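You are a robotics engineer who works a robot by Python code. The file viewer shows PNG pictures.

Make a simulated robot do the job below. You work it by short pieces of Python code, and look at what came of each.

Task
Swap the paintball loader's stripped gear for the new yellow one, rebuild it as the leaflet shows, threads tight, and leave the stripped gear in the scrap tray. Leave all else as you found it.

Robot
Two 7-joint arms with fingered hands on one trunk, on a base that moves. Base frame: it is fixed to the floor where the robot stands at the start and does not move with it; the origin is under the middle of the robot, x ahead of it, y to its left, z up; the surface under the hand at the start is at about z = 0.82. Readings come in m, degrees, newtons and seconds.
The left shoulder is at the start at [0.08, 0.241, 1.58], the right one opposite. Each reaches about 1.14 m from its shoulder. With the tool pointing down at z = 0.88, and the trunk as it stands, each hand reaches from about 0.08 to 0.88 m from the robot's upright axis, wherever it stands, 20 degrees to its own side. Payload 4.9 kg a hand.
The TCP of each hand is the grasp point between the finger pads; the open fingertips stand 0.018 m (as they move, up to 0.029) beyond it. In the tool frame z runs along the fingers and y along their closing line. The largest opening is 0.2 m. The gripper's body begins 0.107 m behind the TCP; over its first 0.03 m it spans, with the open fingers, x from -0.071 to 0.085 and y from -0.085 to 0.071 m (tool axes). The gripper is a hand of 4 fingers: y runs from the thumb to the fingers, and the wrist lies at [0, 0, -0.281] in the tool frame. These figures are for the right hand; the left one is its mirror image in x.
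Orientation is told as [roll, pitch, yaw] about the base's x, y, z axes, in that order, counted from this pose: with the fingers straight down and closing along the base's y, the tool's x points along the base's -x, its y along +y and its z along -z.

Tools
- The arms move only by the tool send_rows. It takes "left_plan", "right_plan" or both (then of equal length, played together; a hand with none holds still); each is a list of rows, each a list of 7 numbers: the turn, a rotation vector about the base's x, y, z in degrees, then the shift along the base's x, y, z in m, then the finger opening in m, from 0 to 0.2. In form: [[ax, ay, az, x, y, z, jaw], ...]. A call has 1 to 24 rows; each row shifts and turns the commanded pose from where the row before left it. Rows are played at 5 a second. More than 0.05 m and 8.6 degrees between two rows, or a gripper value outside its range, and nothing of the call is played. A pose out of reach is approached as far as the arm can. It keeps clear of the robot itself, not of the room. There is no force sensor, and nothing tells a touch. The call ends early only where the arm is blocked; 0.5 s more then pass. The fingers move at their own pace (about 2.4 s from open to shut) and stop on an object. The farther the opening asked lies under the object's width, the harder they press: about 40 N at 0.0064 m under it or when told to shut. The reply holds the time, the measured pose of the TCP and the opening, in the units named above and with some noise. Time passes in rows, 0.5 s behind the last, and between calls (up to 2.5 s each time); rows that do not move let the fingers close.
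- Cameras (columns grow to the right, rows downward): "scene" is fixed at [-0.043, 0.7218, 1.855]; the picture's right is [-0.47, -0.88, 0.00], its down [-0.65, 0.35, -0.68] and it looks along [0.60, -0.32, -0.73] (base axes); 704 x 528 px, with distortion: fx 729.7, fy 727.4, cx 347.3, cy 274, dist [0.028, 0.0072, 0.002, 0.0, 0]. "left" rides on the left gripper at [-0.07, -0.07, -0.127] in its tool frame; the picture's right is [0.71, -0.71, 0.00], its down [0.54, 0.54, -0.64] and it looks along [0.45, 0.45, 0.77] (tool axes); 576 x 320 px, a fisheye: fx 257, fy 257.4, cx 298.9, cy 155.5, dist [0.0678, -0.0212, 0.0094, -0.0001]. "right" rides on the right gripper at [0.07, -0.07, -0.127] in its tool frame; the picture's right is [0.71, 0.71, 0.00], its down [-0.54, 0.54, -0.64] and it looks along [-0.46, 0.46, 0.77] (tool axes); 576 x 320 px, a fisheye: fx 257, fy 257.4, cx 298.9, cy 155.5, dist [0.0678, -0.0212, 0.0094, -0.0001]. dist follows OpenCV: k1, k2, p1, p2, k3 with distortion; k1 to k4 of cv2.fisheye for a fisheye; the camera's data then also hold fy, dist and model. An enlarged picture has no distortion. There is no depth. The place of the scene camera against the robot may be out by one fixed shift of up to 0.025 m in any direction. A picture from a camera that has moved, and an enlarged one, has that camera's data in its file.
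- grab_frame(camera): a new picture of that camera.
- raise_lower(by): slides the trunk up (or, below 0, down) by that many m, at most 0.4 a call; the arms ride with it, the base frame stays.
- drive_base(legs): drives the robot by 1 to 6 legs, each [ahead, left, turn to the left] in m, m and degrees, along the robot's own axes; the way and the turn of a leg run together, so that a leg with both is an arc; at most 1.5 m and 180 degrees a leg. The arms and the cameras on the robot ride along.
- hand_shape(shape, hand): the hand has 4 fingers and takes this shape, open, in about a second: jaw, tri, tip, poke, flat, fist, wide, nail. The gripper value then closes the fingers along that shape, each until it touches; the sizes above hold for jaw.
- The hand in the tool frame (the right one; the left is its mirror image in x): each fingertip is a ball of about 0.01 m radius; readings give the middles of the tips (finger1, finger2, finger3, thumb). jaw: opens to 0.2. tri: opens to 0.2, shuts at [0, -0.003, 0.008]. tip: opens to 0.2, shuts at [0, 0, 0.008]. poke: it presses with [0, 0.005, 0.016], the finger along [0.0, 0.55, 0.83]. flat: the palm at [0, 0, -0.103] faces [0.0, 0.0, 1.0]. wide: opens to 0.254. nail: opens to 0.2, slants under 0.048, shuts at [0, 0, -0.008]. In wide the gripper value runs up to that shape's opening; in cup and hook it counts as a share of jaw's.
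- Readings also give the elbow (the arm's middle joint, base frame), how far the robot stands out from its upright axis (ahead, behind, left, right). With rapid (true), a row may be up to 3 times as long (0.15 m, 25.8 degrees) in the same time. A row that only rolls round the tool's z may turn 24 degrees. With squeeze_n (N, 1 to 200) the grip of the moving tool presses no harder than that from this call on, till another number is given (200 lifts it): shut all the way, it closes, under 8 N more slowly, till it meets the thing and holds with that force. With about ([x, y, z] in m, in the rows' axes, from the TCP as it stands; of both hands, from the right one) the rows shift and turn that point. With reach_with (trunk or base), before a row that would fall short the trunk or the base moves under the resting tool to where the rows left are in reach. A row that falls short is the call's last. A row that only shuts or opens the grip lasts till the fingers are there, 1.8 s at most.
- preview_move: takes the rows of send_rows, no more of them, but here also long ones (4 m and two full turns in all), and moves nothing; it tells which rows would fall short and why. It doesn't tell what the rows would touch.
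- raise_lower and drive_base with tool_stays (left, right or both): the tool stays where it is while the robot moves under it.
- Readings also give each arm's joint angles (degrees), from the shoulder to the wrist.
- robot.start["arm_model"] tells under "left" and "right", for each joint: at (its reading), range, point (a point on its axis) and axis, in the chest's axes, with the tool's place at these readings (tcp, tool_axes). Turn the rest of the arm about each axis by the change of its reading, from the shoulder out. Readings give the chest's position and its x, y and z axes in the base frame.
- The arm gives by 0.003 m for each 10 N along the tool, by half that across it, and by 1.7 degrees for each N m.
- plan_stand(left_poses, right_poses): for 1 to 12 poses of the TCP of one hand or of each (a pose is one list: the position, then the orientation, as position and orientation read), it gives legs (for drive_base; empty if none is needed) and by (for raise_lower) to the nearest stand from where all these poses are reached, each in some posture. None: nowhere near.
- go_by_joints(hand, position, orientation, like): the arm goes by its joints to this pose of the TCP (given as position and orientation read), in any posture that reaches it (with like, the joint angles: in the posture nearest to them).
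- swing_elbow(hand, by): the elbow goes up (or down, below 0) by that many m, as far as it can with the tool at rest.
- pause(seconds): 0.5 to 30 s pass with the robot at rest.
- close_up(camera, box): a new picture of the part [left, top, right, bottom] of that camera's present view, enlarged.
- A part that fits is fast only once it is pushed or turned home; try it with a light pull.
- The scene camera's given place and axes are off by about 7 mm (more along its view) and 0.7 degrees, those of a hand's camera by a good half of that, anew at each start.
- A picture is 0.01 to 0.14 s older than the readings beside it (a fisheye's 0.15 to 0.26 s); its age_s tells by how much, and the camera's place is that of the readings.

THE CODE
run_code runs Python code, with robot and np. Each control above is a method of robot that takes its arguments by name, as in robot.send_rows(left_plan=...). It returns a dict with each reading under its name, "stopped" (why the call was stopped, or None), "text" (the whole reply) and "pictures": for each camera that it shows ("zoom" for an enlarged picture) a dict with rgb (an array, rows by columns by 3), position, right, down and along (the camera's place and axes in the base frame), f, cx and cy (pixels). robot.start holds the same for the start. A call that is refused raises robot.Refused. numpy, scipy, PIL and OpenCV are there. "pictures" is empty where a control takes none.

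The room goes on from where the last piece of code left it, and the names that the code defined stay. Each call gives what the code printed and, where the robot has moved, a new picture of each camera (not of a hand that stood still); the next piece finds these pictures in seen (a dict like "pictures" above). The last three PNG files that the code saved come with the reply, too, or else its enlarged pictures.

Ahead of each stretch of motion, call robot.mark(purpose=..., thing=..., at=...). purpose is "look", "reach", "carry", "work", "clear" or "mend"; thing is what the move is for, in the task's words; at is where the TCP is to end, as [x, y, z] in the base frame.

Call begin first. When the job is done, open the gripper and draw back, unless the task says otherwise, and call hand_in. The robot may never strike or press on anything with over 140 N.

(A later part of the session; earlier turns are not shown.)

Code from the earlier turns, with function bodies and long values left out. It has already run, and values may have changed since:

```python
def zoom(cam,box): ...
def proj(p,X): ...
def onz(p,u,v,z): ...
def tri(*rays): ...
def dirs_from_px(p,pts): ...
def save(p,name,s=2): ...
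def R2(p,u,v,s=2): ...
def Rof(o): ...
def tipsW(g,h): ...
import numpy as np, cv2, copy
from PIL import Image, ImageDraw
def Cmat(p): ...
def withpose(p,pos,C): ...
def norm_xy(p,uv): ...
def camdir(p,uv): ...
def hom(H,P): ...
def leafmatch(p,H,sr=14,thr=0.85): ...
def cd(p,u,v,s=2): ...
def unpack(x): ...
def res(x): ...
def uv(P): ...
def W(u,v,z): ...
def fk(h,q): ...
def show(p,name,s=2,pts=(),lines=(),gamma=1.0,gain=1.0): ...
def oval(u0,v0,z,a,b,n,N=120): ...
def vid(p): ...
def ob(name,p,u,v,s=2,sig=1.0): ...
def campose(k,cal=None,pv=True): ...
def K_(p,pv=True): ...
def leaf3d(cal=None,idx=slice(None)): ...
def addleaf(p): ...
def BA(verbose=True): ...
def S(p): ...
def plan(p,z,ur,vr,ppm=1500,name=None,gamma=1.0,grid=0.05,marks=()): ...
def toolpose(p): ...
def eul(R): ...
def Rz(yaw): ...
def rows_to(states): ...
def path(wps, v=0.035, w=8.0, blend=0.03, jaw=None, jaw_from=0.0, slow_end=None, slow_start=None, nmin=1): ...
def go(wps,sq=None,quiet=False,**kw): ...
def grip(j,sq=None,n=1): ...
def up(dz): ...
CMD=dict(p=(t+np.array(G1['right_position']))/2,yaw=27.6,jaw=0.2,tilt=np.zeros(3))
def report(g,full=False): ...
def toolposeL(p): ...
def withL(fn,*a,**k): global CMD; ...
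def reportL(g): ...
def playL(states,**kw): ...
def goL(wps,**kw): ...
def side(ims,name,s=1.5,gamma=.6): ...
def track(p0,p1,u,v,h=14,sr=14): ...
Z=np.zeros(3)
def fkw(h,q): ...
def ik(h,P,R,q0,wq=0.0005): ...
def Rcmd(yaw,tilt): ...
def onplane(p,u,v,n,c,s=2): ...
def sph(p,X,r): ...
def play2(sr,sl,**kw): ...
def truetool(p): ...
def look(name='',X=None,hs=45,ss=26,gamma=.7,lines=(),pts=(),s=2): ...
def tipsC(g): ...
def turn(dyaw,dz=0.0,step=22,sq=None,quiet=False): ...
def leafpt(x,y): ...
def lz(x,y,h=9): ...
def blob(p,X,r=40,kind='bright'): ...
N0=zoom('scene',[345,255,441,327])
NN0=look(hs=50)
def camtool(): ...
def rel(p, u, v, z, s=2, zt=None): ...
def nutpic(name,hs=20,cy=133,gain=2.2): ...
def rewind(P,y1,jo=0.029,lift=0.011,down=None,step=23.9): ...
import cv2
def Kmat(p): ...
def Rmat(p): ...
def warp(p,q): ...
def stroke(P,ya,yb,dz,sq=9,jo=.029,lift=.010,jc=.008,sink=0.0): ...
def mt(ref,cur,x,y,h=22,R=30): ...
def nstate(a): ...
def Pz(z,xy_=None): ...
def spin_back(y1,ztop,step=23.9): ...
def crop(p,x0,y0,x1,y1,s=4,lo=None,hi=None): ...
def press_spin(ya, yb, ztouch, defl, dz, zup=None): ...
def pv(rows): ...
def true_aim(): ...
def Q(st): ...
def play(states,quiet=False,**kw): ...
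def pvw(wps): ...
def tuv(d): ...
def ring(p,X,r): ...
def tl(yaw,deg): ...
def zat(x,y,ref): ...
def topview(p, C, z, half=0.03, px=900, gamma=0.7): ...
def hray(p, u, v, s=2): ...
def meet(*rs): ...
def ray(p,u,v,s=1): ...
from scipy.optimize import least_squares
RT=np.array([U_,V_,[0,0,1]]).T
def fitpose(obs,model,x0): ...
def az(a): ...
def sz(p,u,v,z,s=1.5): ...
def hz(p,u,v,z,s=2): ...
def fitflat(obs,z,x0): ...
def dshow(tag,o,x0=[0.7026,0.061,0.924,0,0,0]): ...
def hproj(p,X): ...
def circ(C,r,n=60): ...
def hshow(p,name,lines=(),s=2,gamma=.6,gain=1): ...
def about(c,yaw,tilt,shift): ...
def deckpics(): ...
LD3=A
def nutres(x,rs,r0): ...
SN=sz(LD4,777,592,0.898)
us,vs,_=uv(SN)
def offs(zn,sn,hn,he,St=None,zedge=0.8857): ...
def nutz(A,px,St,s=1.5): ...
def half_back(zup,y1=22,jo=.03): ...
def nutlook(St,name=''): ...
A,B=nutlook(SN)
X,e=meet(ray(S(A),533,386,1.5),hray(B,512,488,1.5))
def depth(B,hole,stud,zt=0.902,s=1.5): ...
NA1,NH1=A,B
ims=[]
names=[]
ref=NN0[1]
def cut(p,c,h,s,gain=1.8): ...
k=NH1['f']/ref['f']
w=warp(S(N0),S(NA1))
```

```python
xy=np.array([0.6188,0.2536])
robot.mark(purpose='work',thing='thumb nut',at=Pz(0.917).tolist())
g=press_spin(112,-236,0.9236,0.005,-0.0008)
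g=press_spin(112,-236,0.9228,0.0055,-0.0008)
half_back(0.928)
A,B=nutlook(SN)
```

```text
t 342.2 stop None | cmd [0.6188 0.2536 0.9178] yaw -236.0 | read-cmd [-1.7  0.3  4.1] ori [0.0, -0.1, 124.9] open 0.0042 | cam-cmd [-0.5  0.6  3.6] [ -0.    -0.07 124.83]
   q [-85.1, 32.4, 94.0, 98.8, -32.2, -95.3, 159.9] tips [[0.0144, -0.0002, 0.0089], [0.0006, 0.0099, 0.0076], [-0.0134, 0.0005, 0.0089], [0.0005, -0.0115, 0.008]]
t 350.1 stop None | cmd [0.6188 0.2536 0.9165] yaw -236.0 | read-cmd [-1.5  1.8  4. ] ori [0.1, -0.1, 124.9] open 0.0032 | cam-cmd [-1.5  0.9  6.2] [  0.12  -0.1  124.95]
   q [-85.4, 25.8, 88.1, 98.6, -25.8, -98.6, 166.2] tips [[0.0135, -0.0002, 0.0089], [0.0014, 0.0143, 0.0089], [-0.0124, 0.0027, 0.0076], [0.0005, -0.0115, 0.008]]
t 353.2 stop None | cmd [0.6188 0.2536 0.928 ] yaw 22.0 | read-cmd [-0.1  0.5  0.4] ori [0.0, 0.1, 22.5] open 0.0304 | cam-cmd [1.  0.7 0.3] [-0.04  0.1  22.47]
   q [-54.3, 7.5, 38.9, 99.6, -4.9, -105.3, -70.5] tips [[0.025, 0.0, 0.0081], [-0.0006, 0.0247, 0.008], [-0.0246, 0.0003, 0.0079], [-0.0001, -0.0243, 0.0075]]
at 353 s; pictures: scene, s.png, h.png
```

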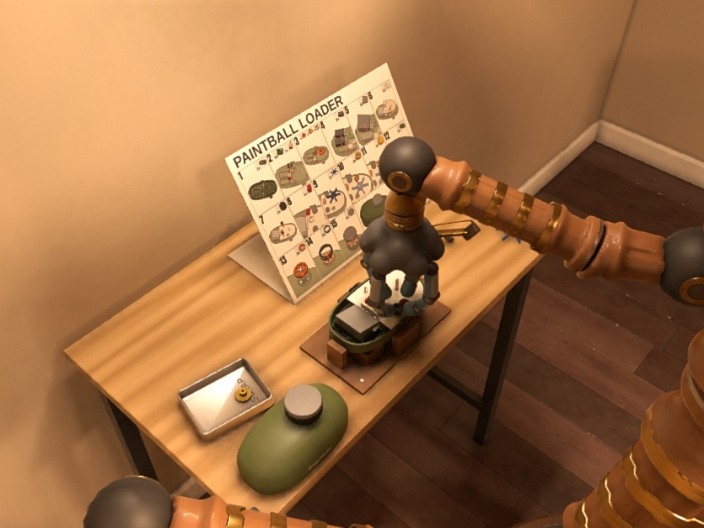

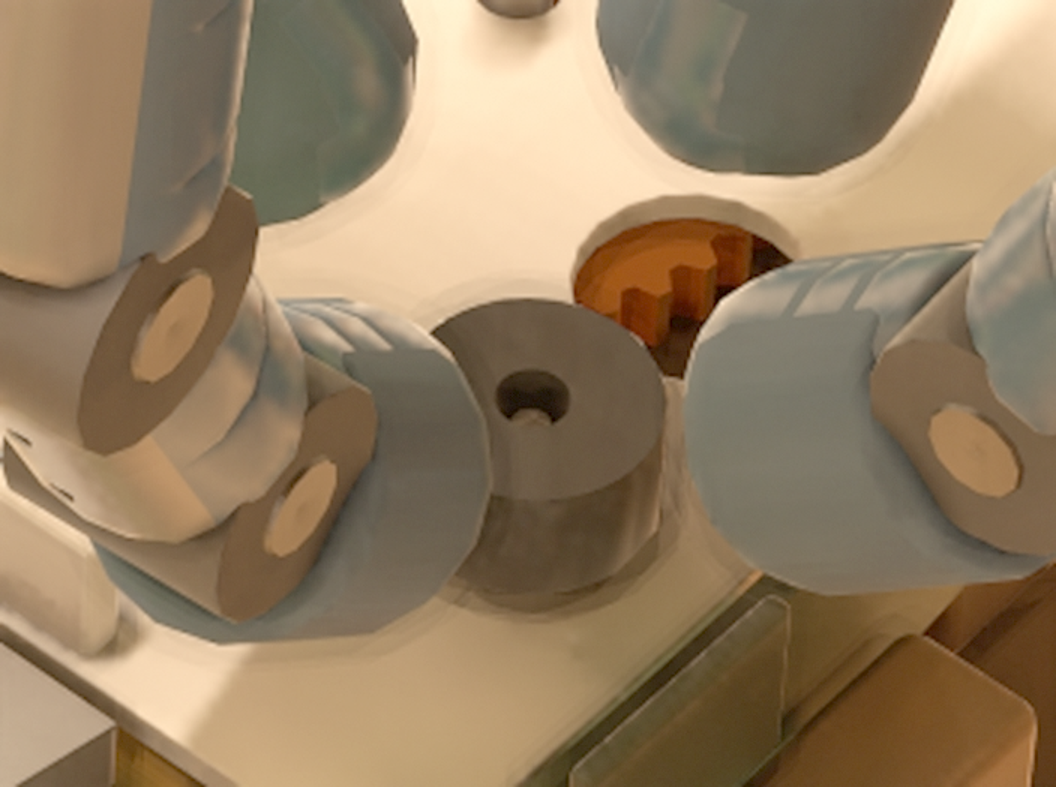

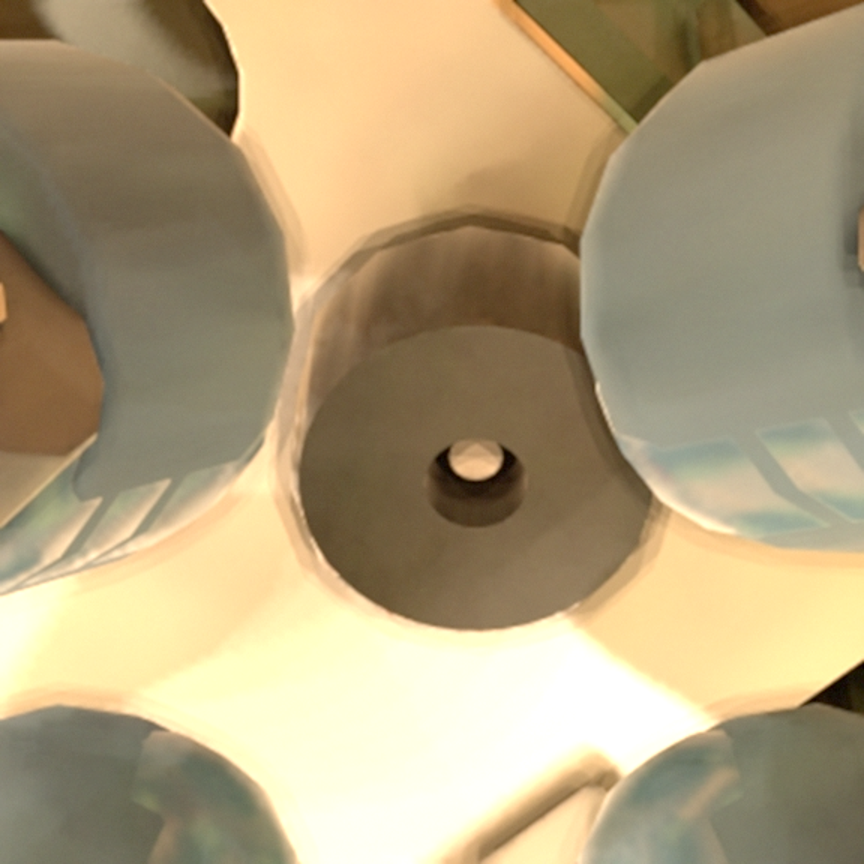

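```python
NA2,NH2_=A,B
xy=np.array([0.6182,0.2538])
robot.mark(purpose='work',thing='thumb nut',at=Pz(0.911).tolist())
g=play([(Pz(0.927),22,.004,Z),(Pz(0.926),22,.004,Z),(Pz(0.920),22,.004,Z),(Pz(0.914),22,.004,Z),(Pz(0.9105),22,.004,Z)],quiet=True,squeeze_n=40);report(g)
g=turn(-135,step=15,quiet=True);report(g)
A,B=look('',X=W(us,vs,0.915),ss=30,hs=50)
```

```text
t 354.8 stop None | cmd [0.6182 0.2538 0.9105] yaw 22.0 | read-cmd [-2.3  1.9  9.7] ori [0.1, 0.0, 22.5] open 0.0083 | cam-cmd [-0.5  3.4 10.6] [ 0.09  0.05 22.58]
   q [-56.9, 7.9, 41.9, 98.2, -5.2, -103.9, -70.8] tips [[0.0113, -0.0005, 0.007], [-0.0013, 0.0107, 0.0077], [-0.0108, -0.0011, 0.0066], [-0.0001, -0.0104, 0.006]]
t 357.0 stop None | cmd [0.6182 0.2538 0.9105] yaw -113.0 | read-cmd [-0.2  1.2  8.8] ori [0.1, 0.3, -112.3] open 0.0075 | cam-cmd [ 1.7 -0.1 10. ] [   0.08    0.28 -112.22]
   q [-69.7, 10.0, 57.5, 98.4, -8.6, -103.3, 60.5] tips [[0.0118, -0.002, 0.0069], [-0.0006, 0.0099, 0.0061], [-0.0108, -0.0011, 0.0066], [-0.0002, -0.0117, 0.0068]]
at 357 s; pictures: scene, right, s.png, h.png
```

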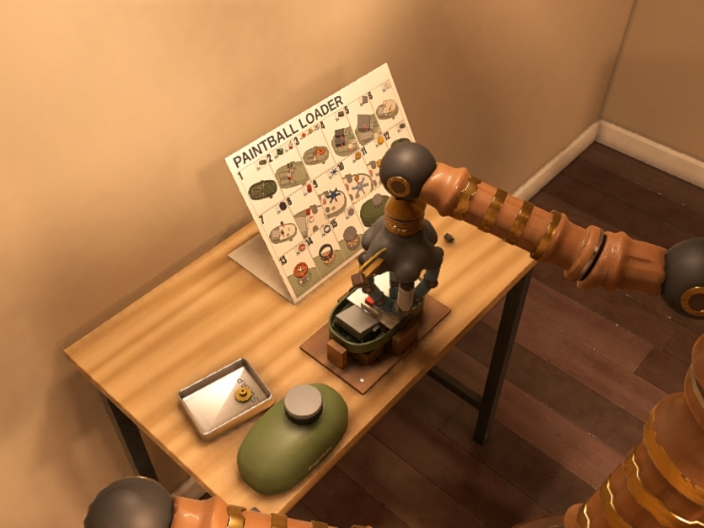

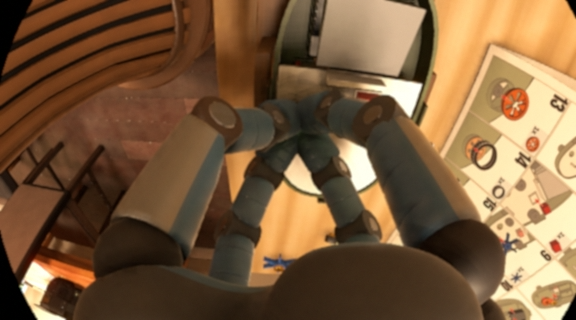

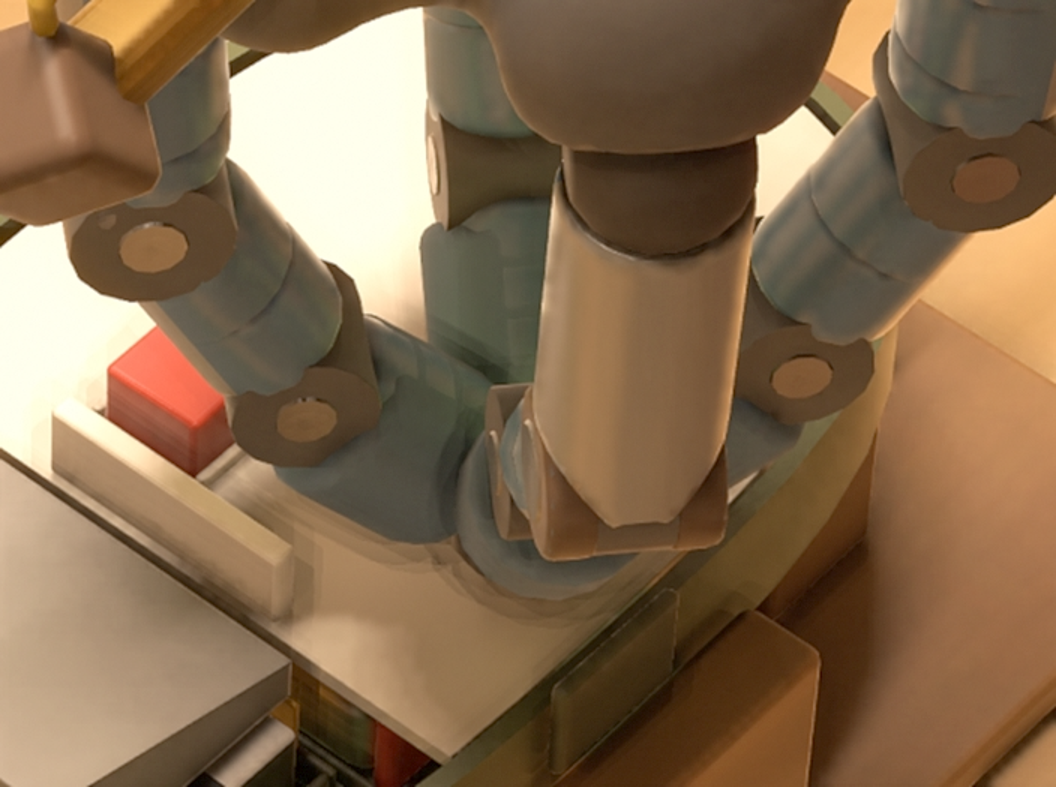

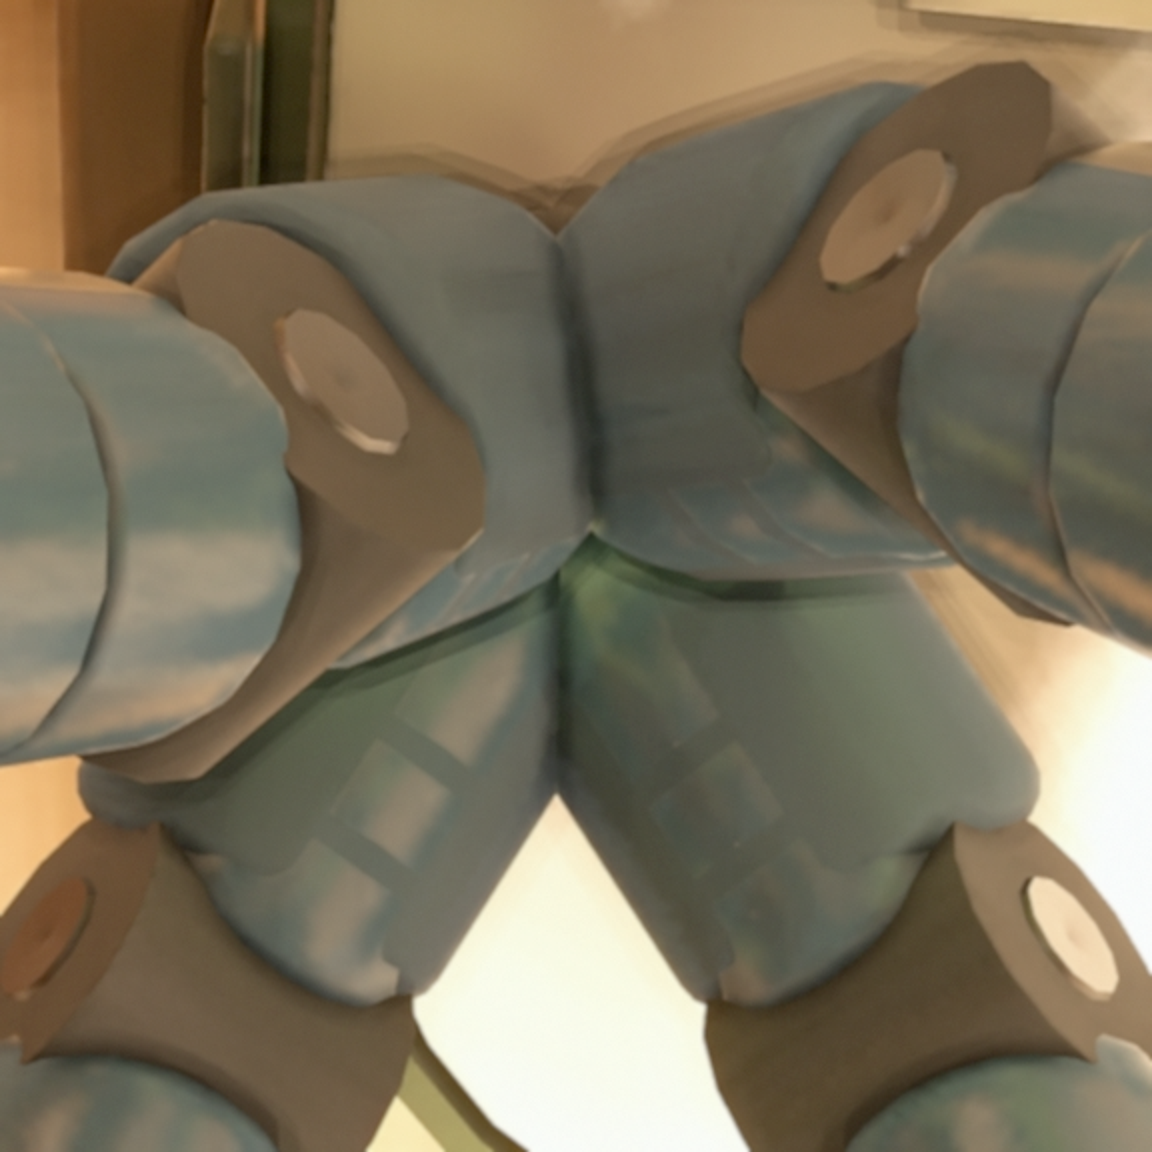

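```python
xy=np.array([0.6188,0.2536])
robot.mark(purpose='clear',thing='thumb nut',at=Pz(0.928).tolist())
y0=CMD['yaw']
g=play([(Pz(0.920),y0,.004,Z),(Pz(0.928),y0,.004,Z)]+[(Pz(0.928),y0+(22-y0)*k/6,.03,Z) for k in range(1,7)],quiet=True);report(g)
A,B=nutlook(SN);NA3,NH3=A,B
Image.fromarray(np.hstack([cut(NH2_,(317,285),165,700),cut(NH3,(317,285),165,700)])).save('cmp.png')
```

```text
t 359.1 stop None | cmd [0.6188 0.2536 0.928 ] yaw 22.0 | read-cmd [1.1 0.2 0.8] ori [-0.4, 0.2, 22.4] open 0.0294 | cam-cmd [1.2 1.4 1.8] [-0.33  0.06 22.5 ]
   q [-53.5, 7.6, 38.0, 99.4, -5.1, -105.4, -70.4] tips [[0.0249, 0.0005, 0.0089], [0.0001, 0.0253, 0.0079], [-0.0247, 0.0001, 0.0084], [-0.0007, -0.0251, 0.0073]]
at 359 s; pictures: scene, right, s.png, h.png, cmp.png
```

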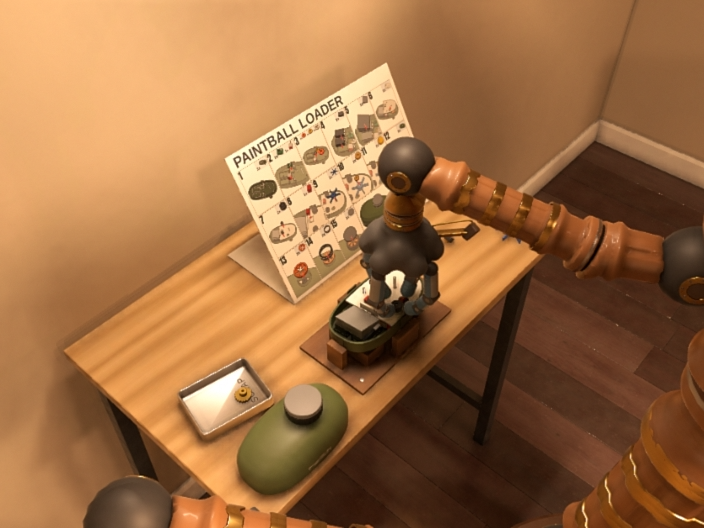

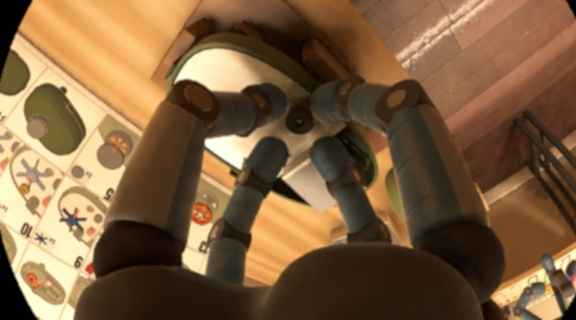

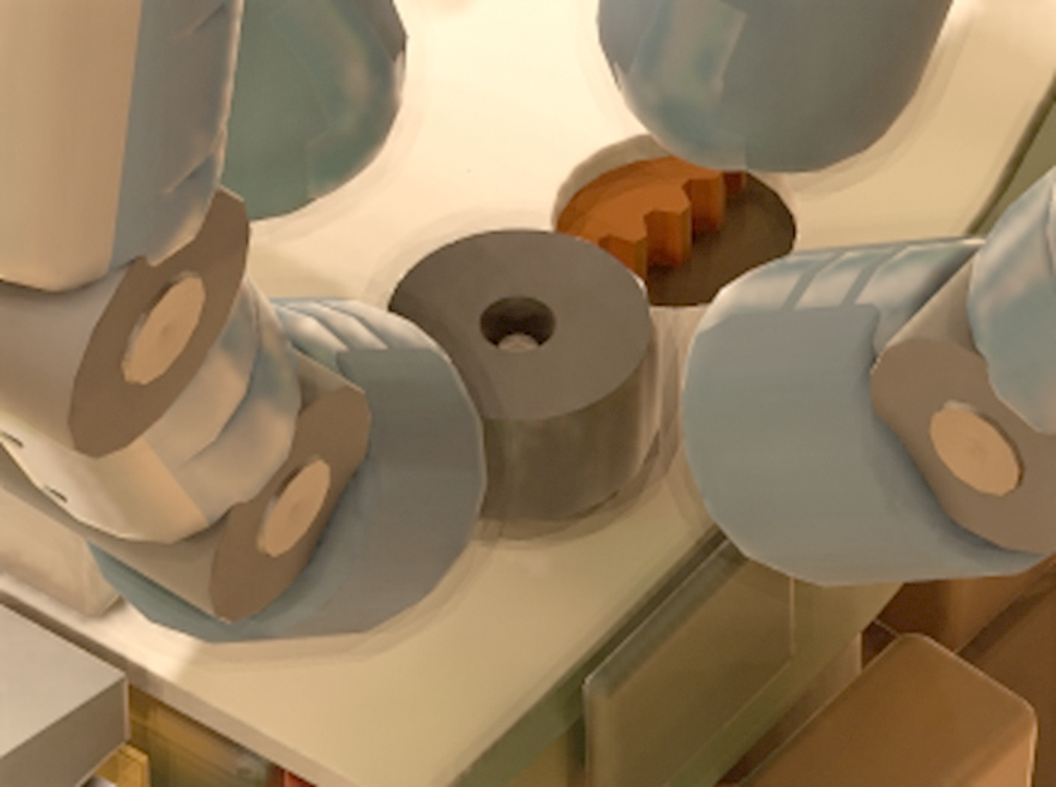

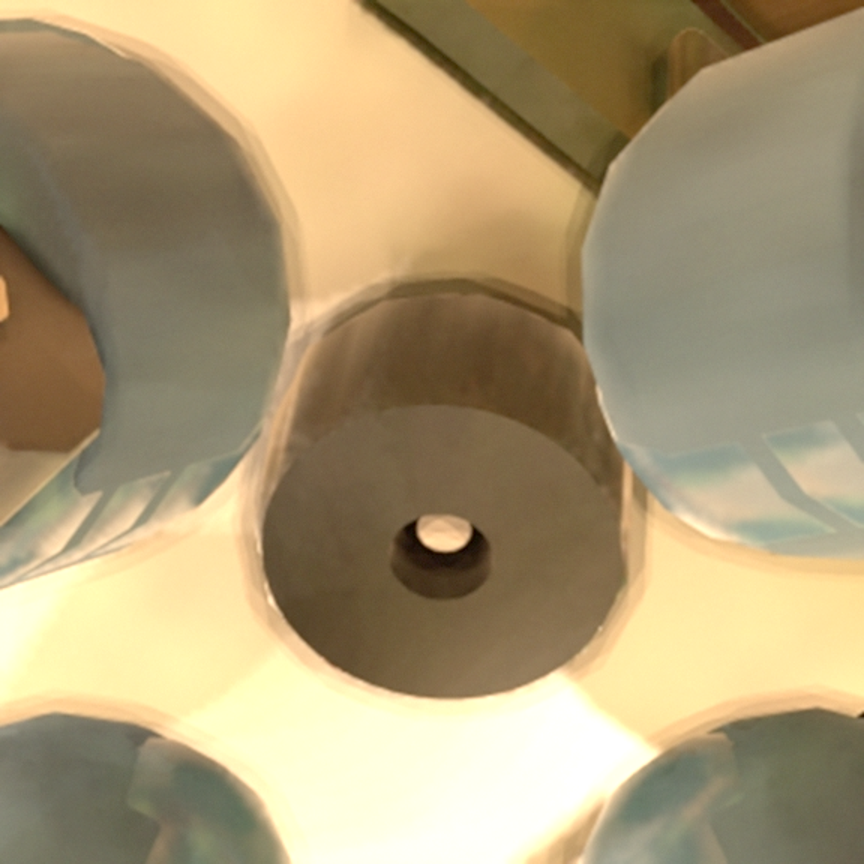

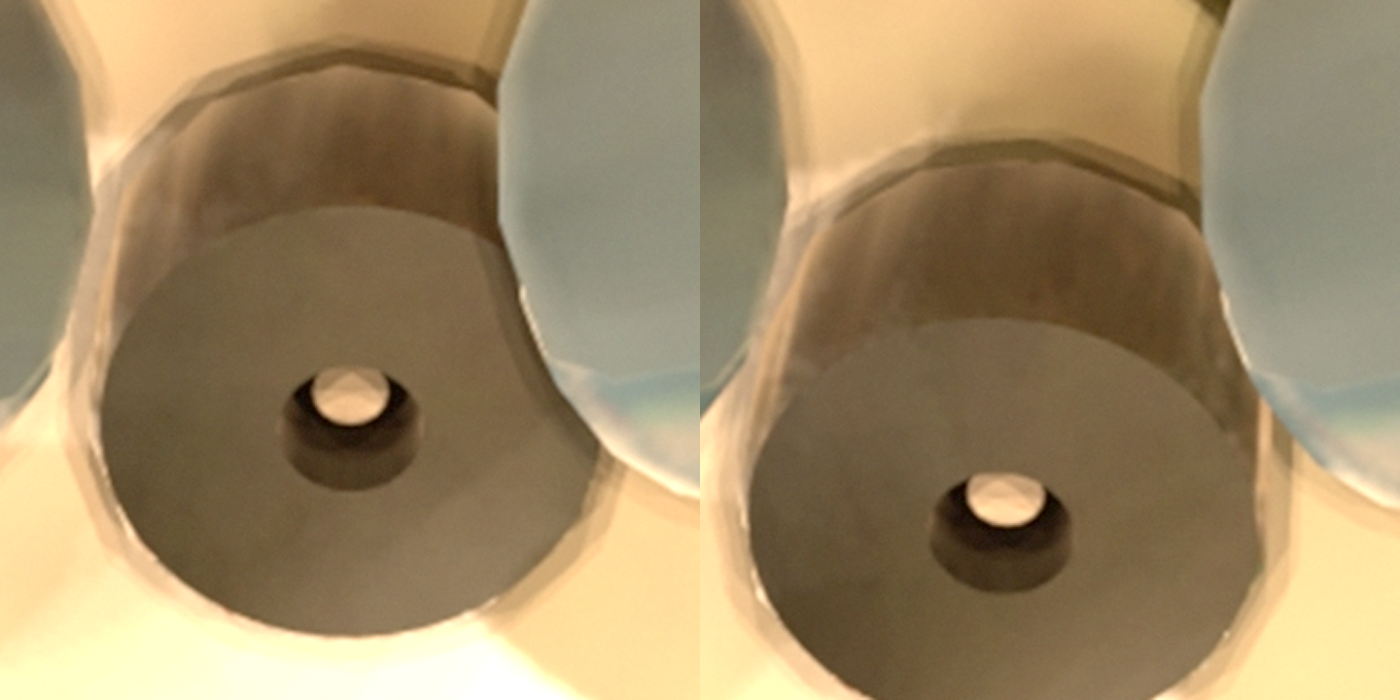

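```python
A=zoom('scene',[310,255,450,385]);show(S(A),'s.png',s=1.7,gamma=.6)
B=zoom('right',[170,10,400,230]);show(K_(B),'h.png',s=2,gamma=.6)
Lf=robot.grab_frame(camera='left')['pictures']['left'];Image.fromarray(Lf['rgb']).resize((1152,640),Image.BICUBIC).save('l.png')
```

```text
at 359 s; pictures: s.png, h.png, l.png
```

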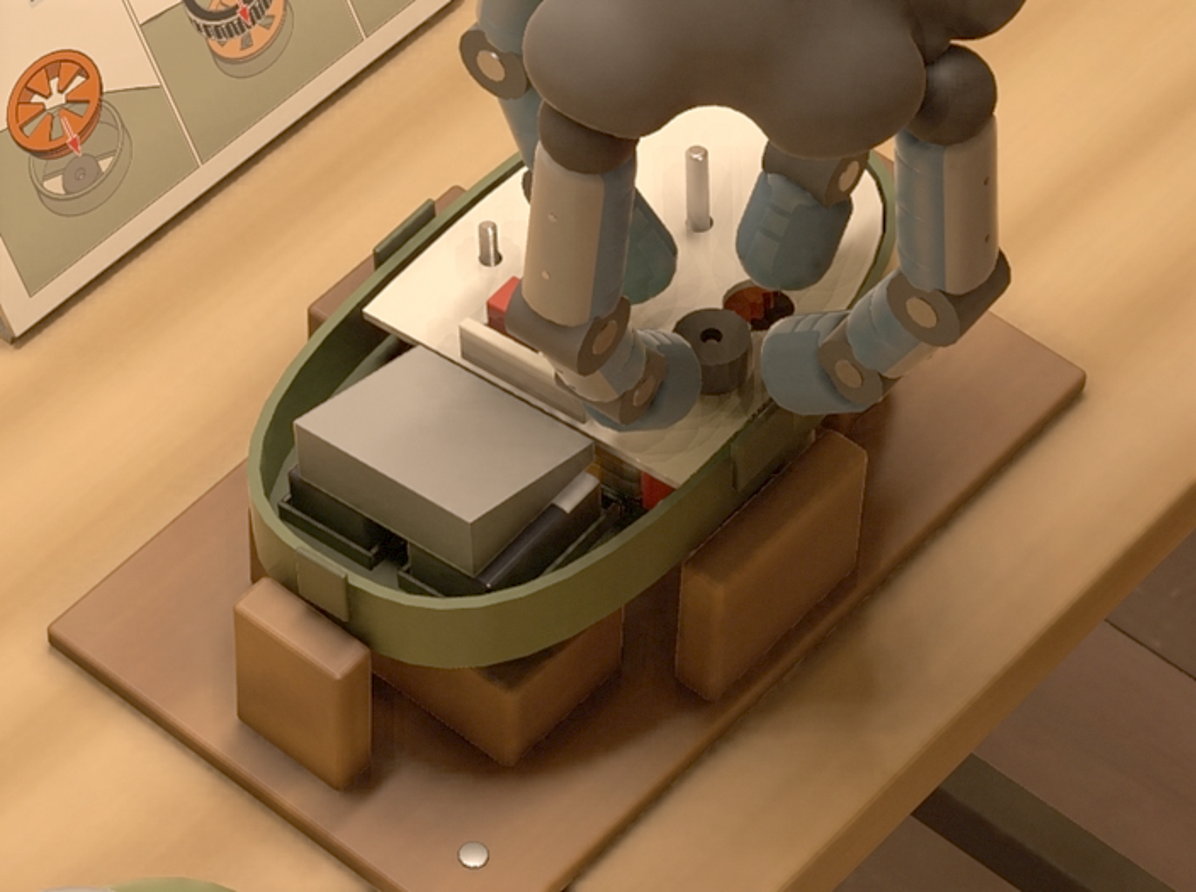

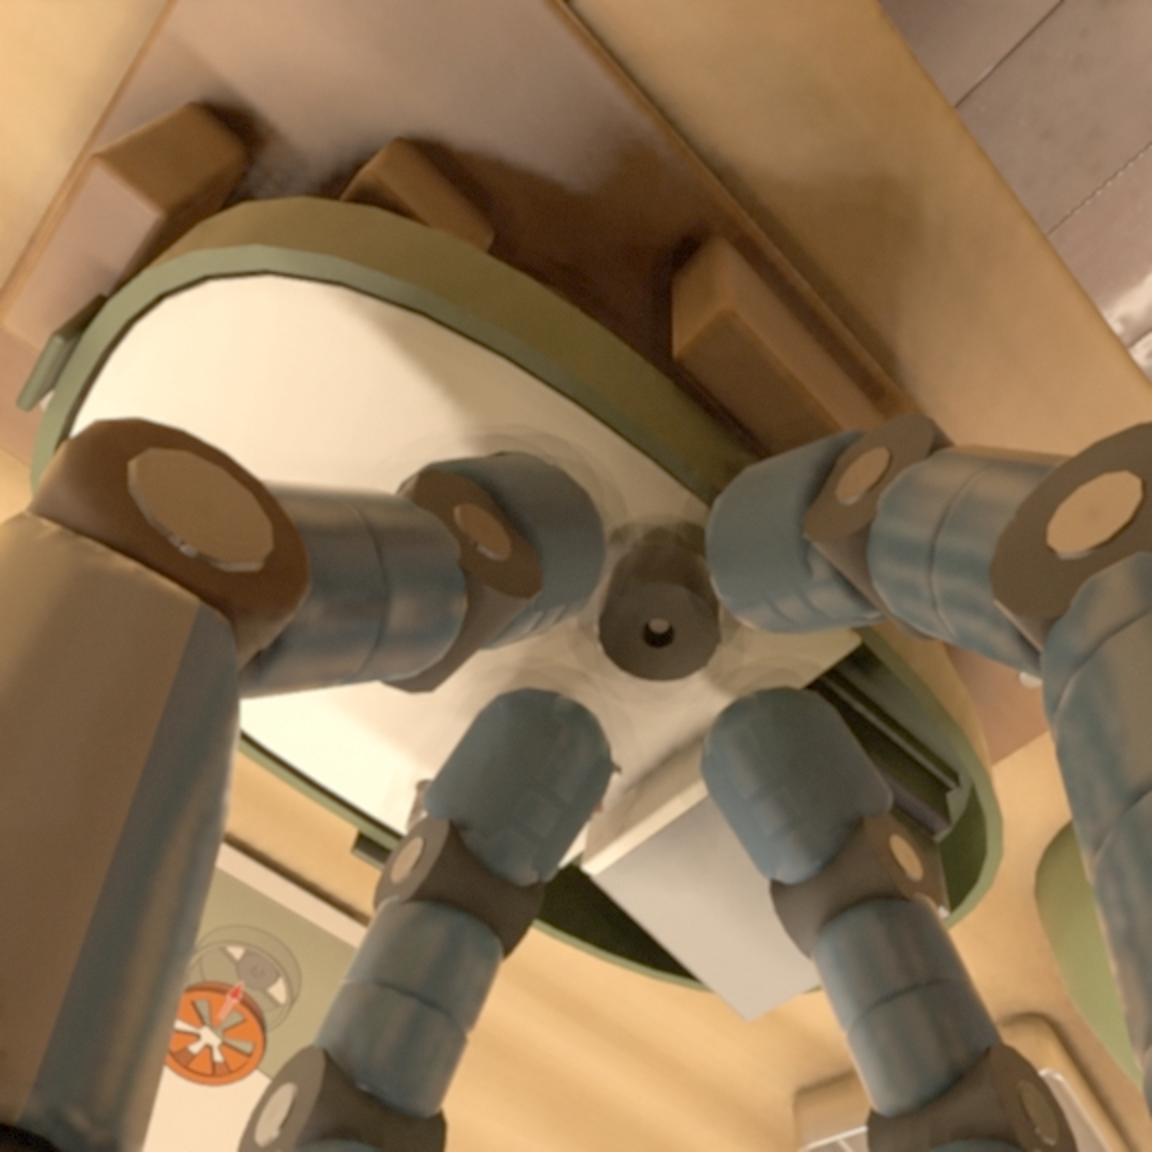

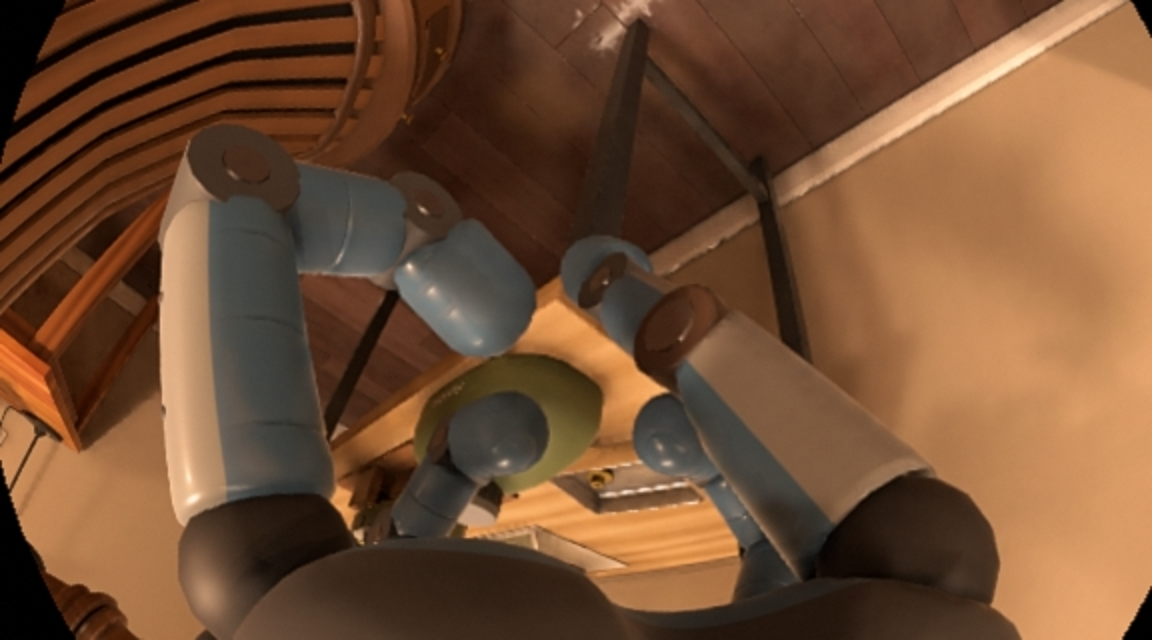

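```python
LM={'fs':sz(LD3,324,341,0.898),'sh':W(0.7037,-0.0108,0.912),'nut':W(0.6679,0.0306,0.901),'rlf':sz(LD3,212,526,0.892),'rln':sz(LD3,465,697,0.892),'rhf':sz(LD3,15,637,0.905),'cf':sz(LD3,127,461,0.8857),'cn':sz(LD3,593,772,0.8857)}
LM['rhn']=LM['rhf']+LM['rln']-LM['rlf']
C0=W(0.7037,0.04,0.865)
LMr={k:RT.T@(v-C0) for k,v in LM.items()}
for k,v in LM.items(): print(k,np.round(uv(v),4))
o=[(k,ray(S(A),*p,1.7)) for k,p in dict(fs=(487,226),sh=(697,151),nut=(711,337),rlf=(413,346),rln=(595,443),rhn=(470,523),rhf=(294,421),cf=(363,313),cn=(680,487)).items()]
o+=[('nut',hray(NH3,441,557,1.5)),('rhf',hray(B,749,1020,2)),('cn',hray(B,862,640,2))]
x,R_,t_,e=fitpose(o,LMr,[0.7037,0.04,0.865,0,0,0]);print(np.round(x,4),np.round(e,1))
for nm,q in dict(near=(-.055,0,0),far=(.055,0,0),plus=(0,.103,0),minus=(0,-.103,0)).items(): print(nm,np.round((uv(t_+R_@np.array(q))-uv(C0+RT@np.array(q)))*1000,1))
Z_=zoom('scene',[380,305,420,345]);show(S(Z_),'z.png',s=1.5,gamma=.45)
Z2=zoom('scene',[330,322,380,362]);show(S(Z2),'z2.png',s=1.5,gamma=.45)
```

```text
fs [0.7396 0.0308 0.898 ]
sh [ 0.7037 -0.0108  0.912 ]
nut [0.6679 0.0306 0.901 ]
rlf [0.7299 0.07   0.892 ]
rln [0.6753 0.07   0.892 ]
rhf [0.7305 0.1171 0.905 ]
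cf [0.7536 0.0647 0.8857]
cn [0.653  0.0641 0.8857]
rhn [0.6759 0.1171 0.905 ]
[ 0.7022  0.0418  0.8691 -0.4754  3.6356  3.2188] [0.3 0.4 0.7 2.3 0.7 1.5 1.8 0.2 0.8 0.6 4.1 2.2]
near [-1.3 -1.3  7.6]
far [-1.7  4.9  0.6]
plus [-7.3  1.6  3.5]
minus [4.3 2.  4.8]
at 359 s; pictures: z.png, z2.png
```

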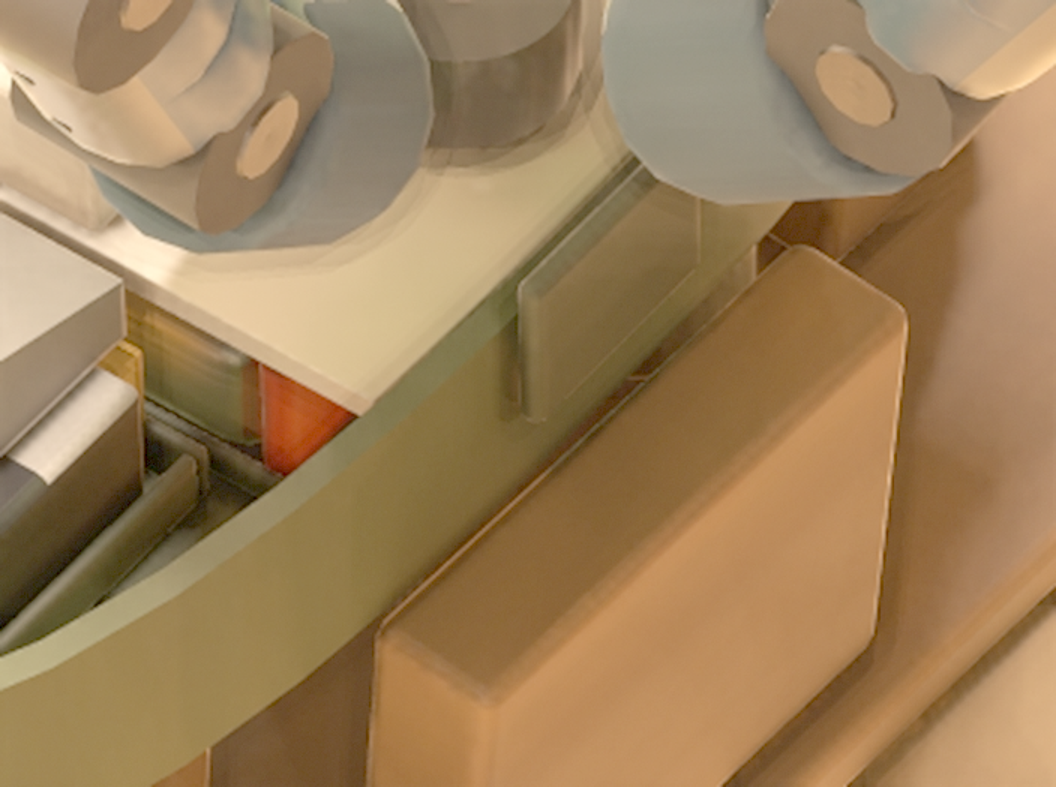

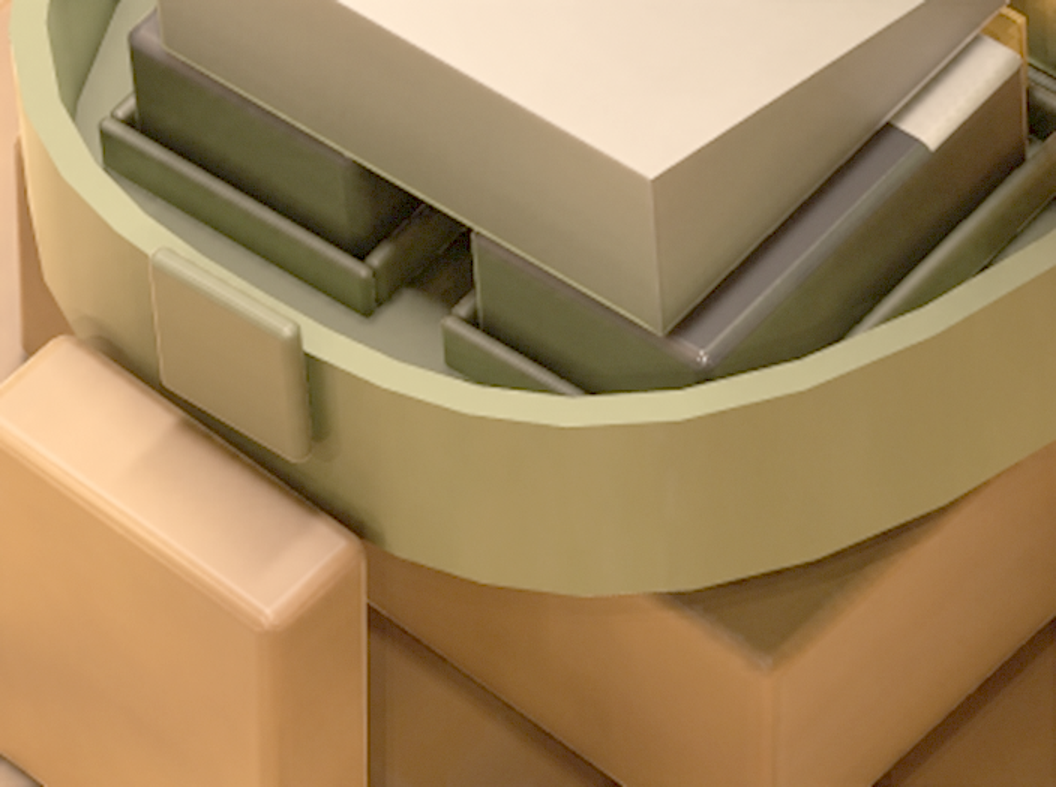

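```python
nutnow=t_+R_@LMr['nut'];print('nut now',uv(nutnow),'meet',uv(meet(ray(S(NA3),517,322,1.5),hray(NH3,441,557,1.5))[0]))
print('tab seated',uv(sz(LD3,680,715,0.8916)),uv(sz(LD3,772,640,0.8916)))
print('tab now',uv(sz(Z_,521,283,0.899)))
print('near block top corners',[np.round(uv(sz(Z_,*p,0.869)),4) for p in [(385,628),(795,245),(905,315),(490,700)]])
print('rel',tuv(rel(NH3,441,557,0.9075,s=1.5)),uv(CMD['p']))
```

```text
nut now [0.6694 0.0308 0.9074] meet [0.6695 0.0307 0.9074]
tab seated [0.6472 0.0495 0.8916] [0.646  0.0273 0.8916]
tab now [0.6487 0.048  0.899 ]
near block top corners [array([0.6476, 0.0656, 0.869 ]), array([0.6479, 0.0081, 0.869 ]), array([0.6357, 0.008 , 0.869 ]), array([0.6358, 0.0656, 0.869 ])]
rel [0.6568 0.2882] [0.6681 0.0302 0.928 ]
at 359 s; pictures: none, as the robot has not moved
```

```python
xy=(CMD['p']+W(0.0007,0.0003,0))[:2]
robot.mark(purpose='mend',thing='paintball loader',at=Pz(0.909).tolist())
p0=CMD['p'].copy()
st=[(p0,38,.029,Z),(p0,50,.029,Z),(Pz(0.921),54.7,.029,Z),(Pz(0.9152),54.7,.029,Z),(Pz(0.9152),54.7,.010,Z)]
g=play(st,quiet=True,squeeze_n=5);report(g)
P=Pz(0.9152)
g=play([(P+W(0.0007,0,0),52.9,.010,Z),(P+W(0.0014,0,-0.0003),51.1,.010,Z),(P+W(0.0018,0,-0.001),49.7,.010,Z)],quiet=True);report(g)
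A=zoom('scene',[310,255,450,385]);show(S(A),'s.png',s=1.7,gamma=.6)
B=zoom('right',[249,85,349,185]);show(K_(B),'h.png',s=1.5,gamma=.6)
```

```text
t 361.2 stop None | cmd [0.6194 0.2541 0.9152] yaw 54.7 | read-cmd [-2.1  0.1  1. ] ori [-0.1, 0.0, 54.9] open 0.0166 | cam-cmd [-0.1  1.1  2.1] [-0.   -0.03 55.01]
   q [-52.7, 7.1, 37.1, 98.1, -4.5, -103.6, -102.5] tips [[0.0176, -0.0014, 0.0086], [0.0, 0.0179, 0.008], [-0.0157, 0.0004, 0.0075], [0.0, -0.0165, 0.0072]]
t 362.3 stop None | cmd [0.6211 0.2547 0.9142] yaw 49.7 | read-cmd [-1.   0.6  0.5] ori [0.1, 0.2, 50.0] open 0.0166 | cam-cmd [-1.   0.2  2.2] [ 0.11  0.12 50.11]
   q [-52.7, 7.5, 37.4, 97.7, -4.6, -103.6, -97.9] tips [[0.0179, -0.001, 0.0076], [0.0013, 0.019, 0.0081], [-0.0153, -0.0003, 0.006], [0.0006, -0.0155, 0.0069]]
at 362 s; pictures: scene, right, s.png, h.png
```

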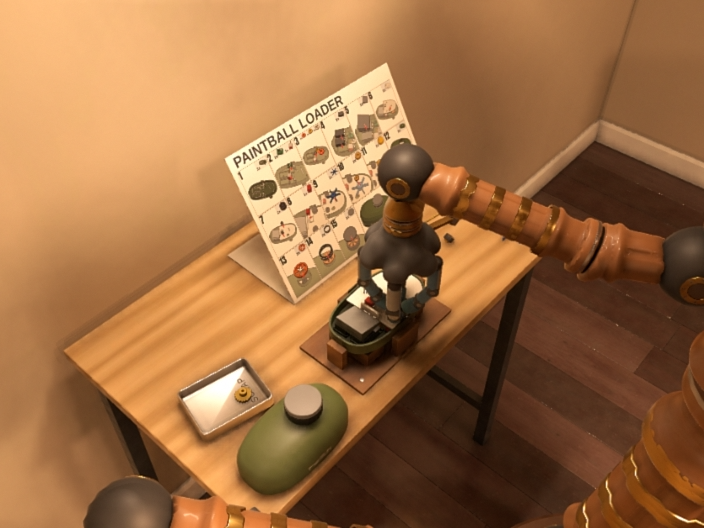

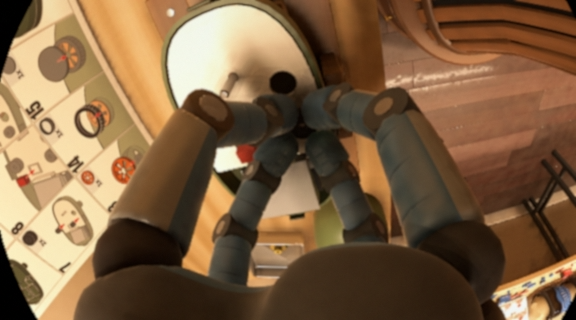

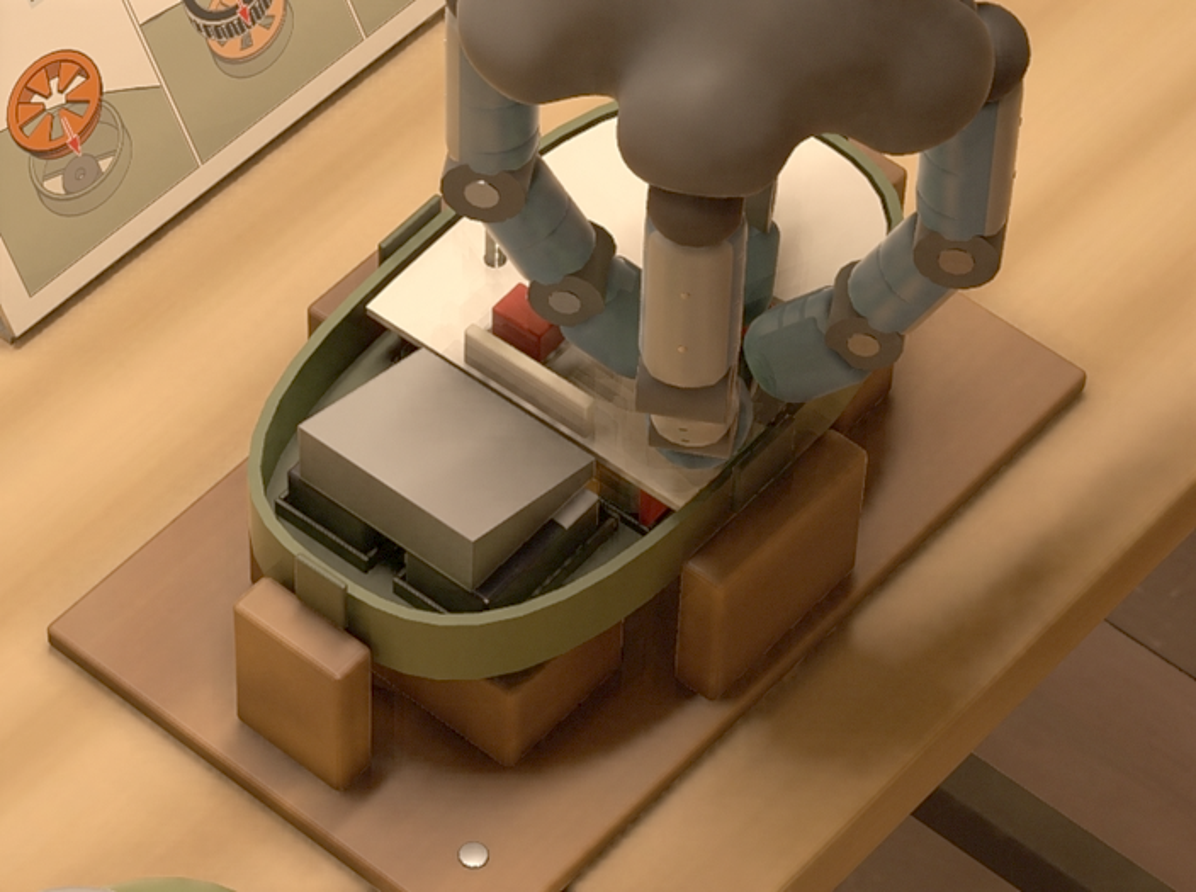

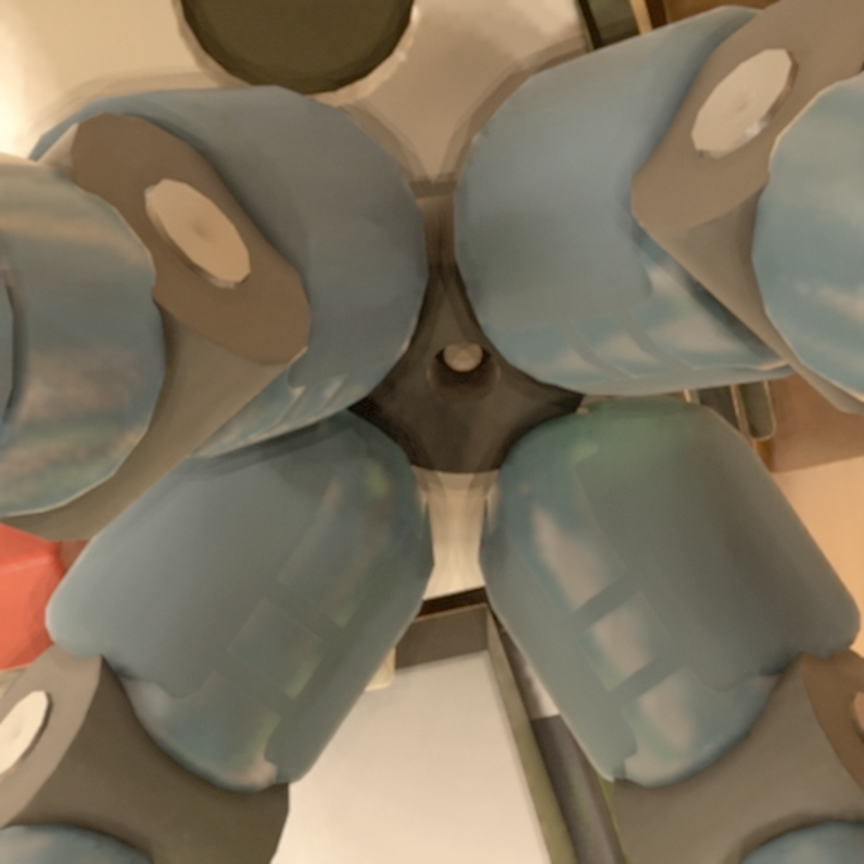

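```python
o=[(k,ray(S(A),*p,1.7)) for k,p in dict(rlf=(418,348),rln=(594,461),rhn=(472,541),rhf=(300,426),cf=(367,308),cn=(678,510)).items()]
def fitflatL(o):
    def res(x):
        R=RT@Rz(x[2]);t=W(x[0],x[1],0.865);return np.concatenate([(np.eye(3)-np.outer(d,d))@(t+R@LMr[k]-oo)*1000 for k,(oo,d) in o])
    r=least_squares(res,[0.7037,0.04,0],x_scale=[.001,.001,1]);return np.round(r.x,4),np.round(np.linalg.norm(r.fun.reshape(-1,3),axis=1),1)
print(fitflatL(o))
x,R_,t_,e=fitpose(o,LMr,[0.7037,0.04,0.865,0,0,0]);print(np.round(x,4),np.round(e,1))
A2=zoom('scene',[335,255,435,330]);show(S(A2),'s.png',s=1.5,gamma=.8)
for nm,p in dict(rlf=(212,526),rln=(465,697),cf=(135,461),rhf=(25,637)).items(): print(nm,mt(LD3,A2,*p,h=12,R=12))
print(tuv(rel(B,463,372,0.901,s=1.5)))
```

```text
(array([0.7035, 0.0413, 1.5153]), array([1.6, 0.4, 0.6, 0.5, 0.5, 0.7]))
[ 0.7038  0.0422  0.8658  0.4207 -1.2026  1.847 ] [1.3 0.2 0.1 0.3 0.8 0.2]
rlf [-2.1684  7.9353  0.9114]
rln [1.9524 4.6162 0.9117]
cf [-3.4989  7.4676  0.9752]
rhf [ 3.4243 10.8559  0.9749]
[-2.0395 -0.9591]
at 362 s; pictures: s.png
```

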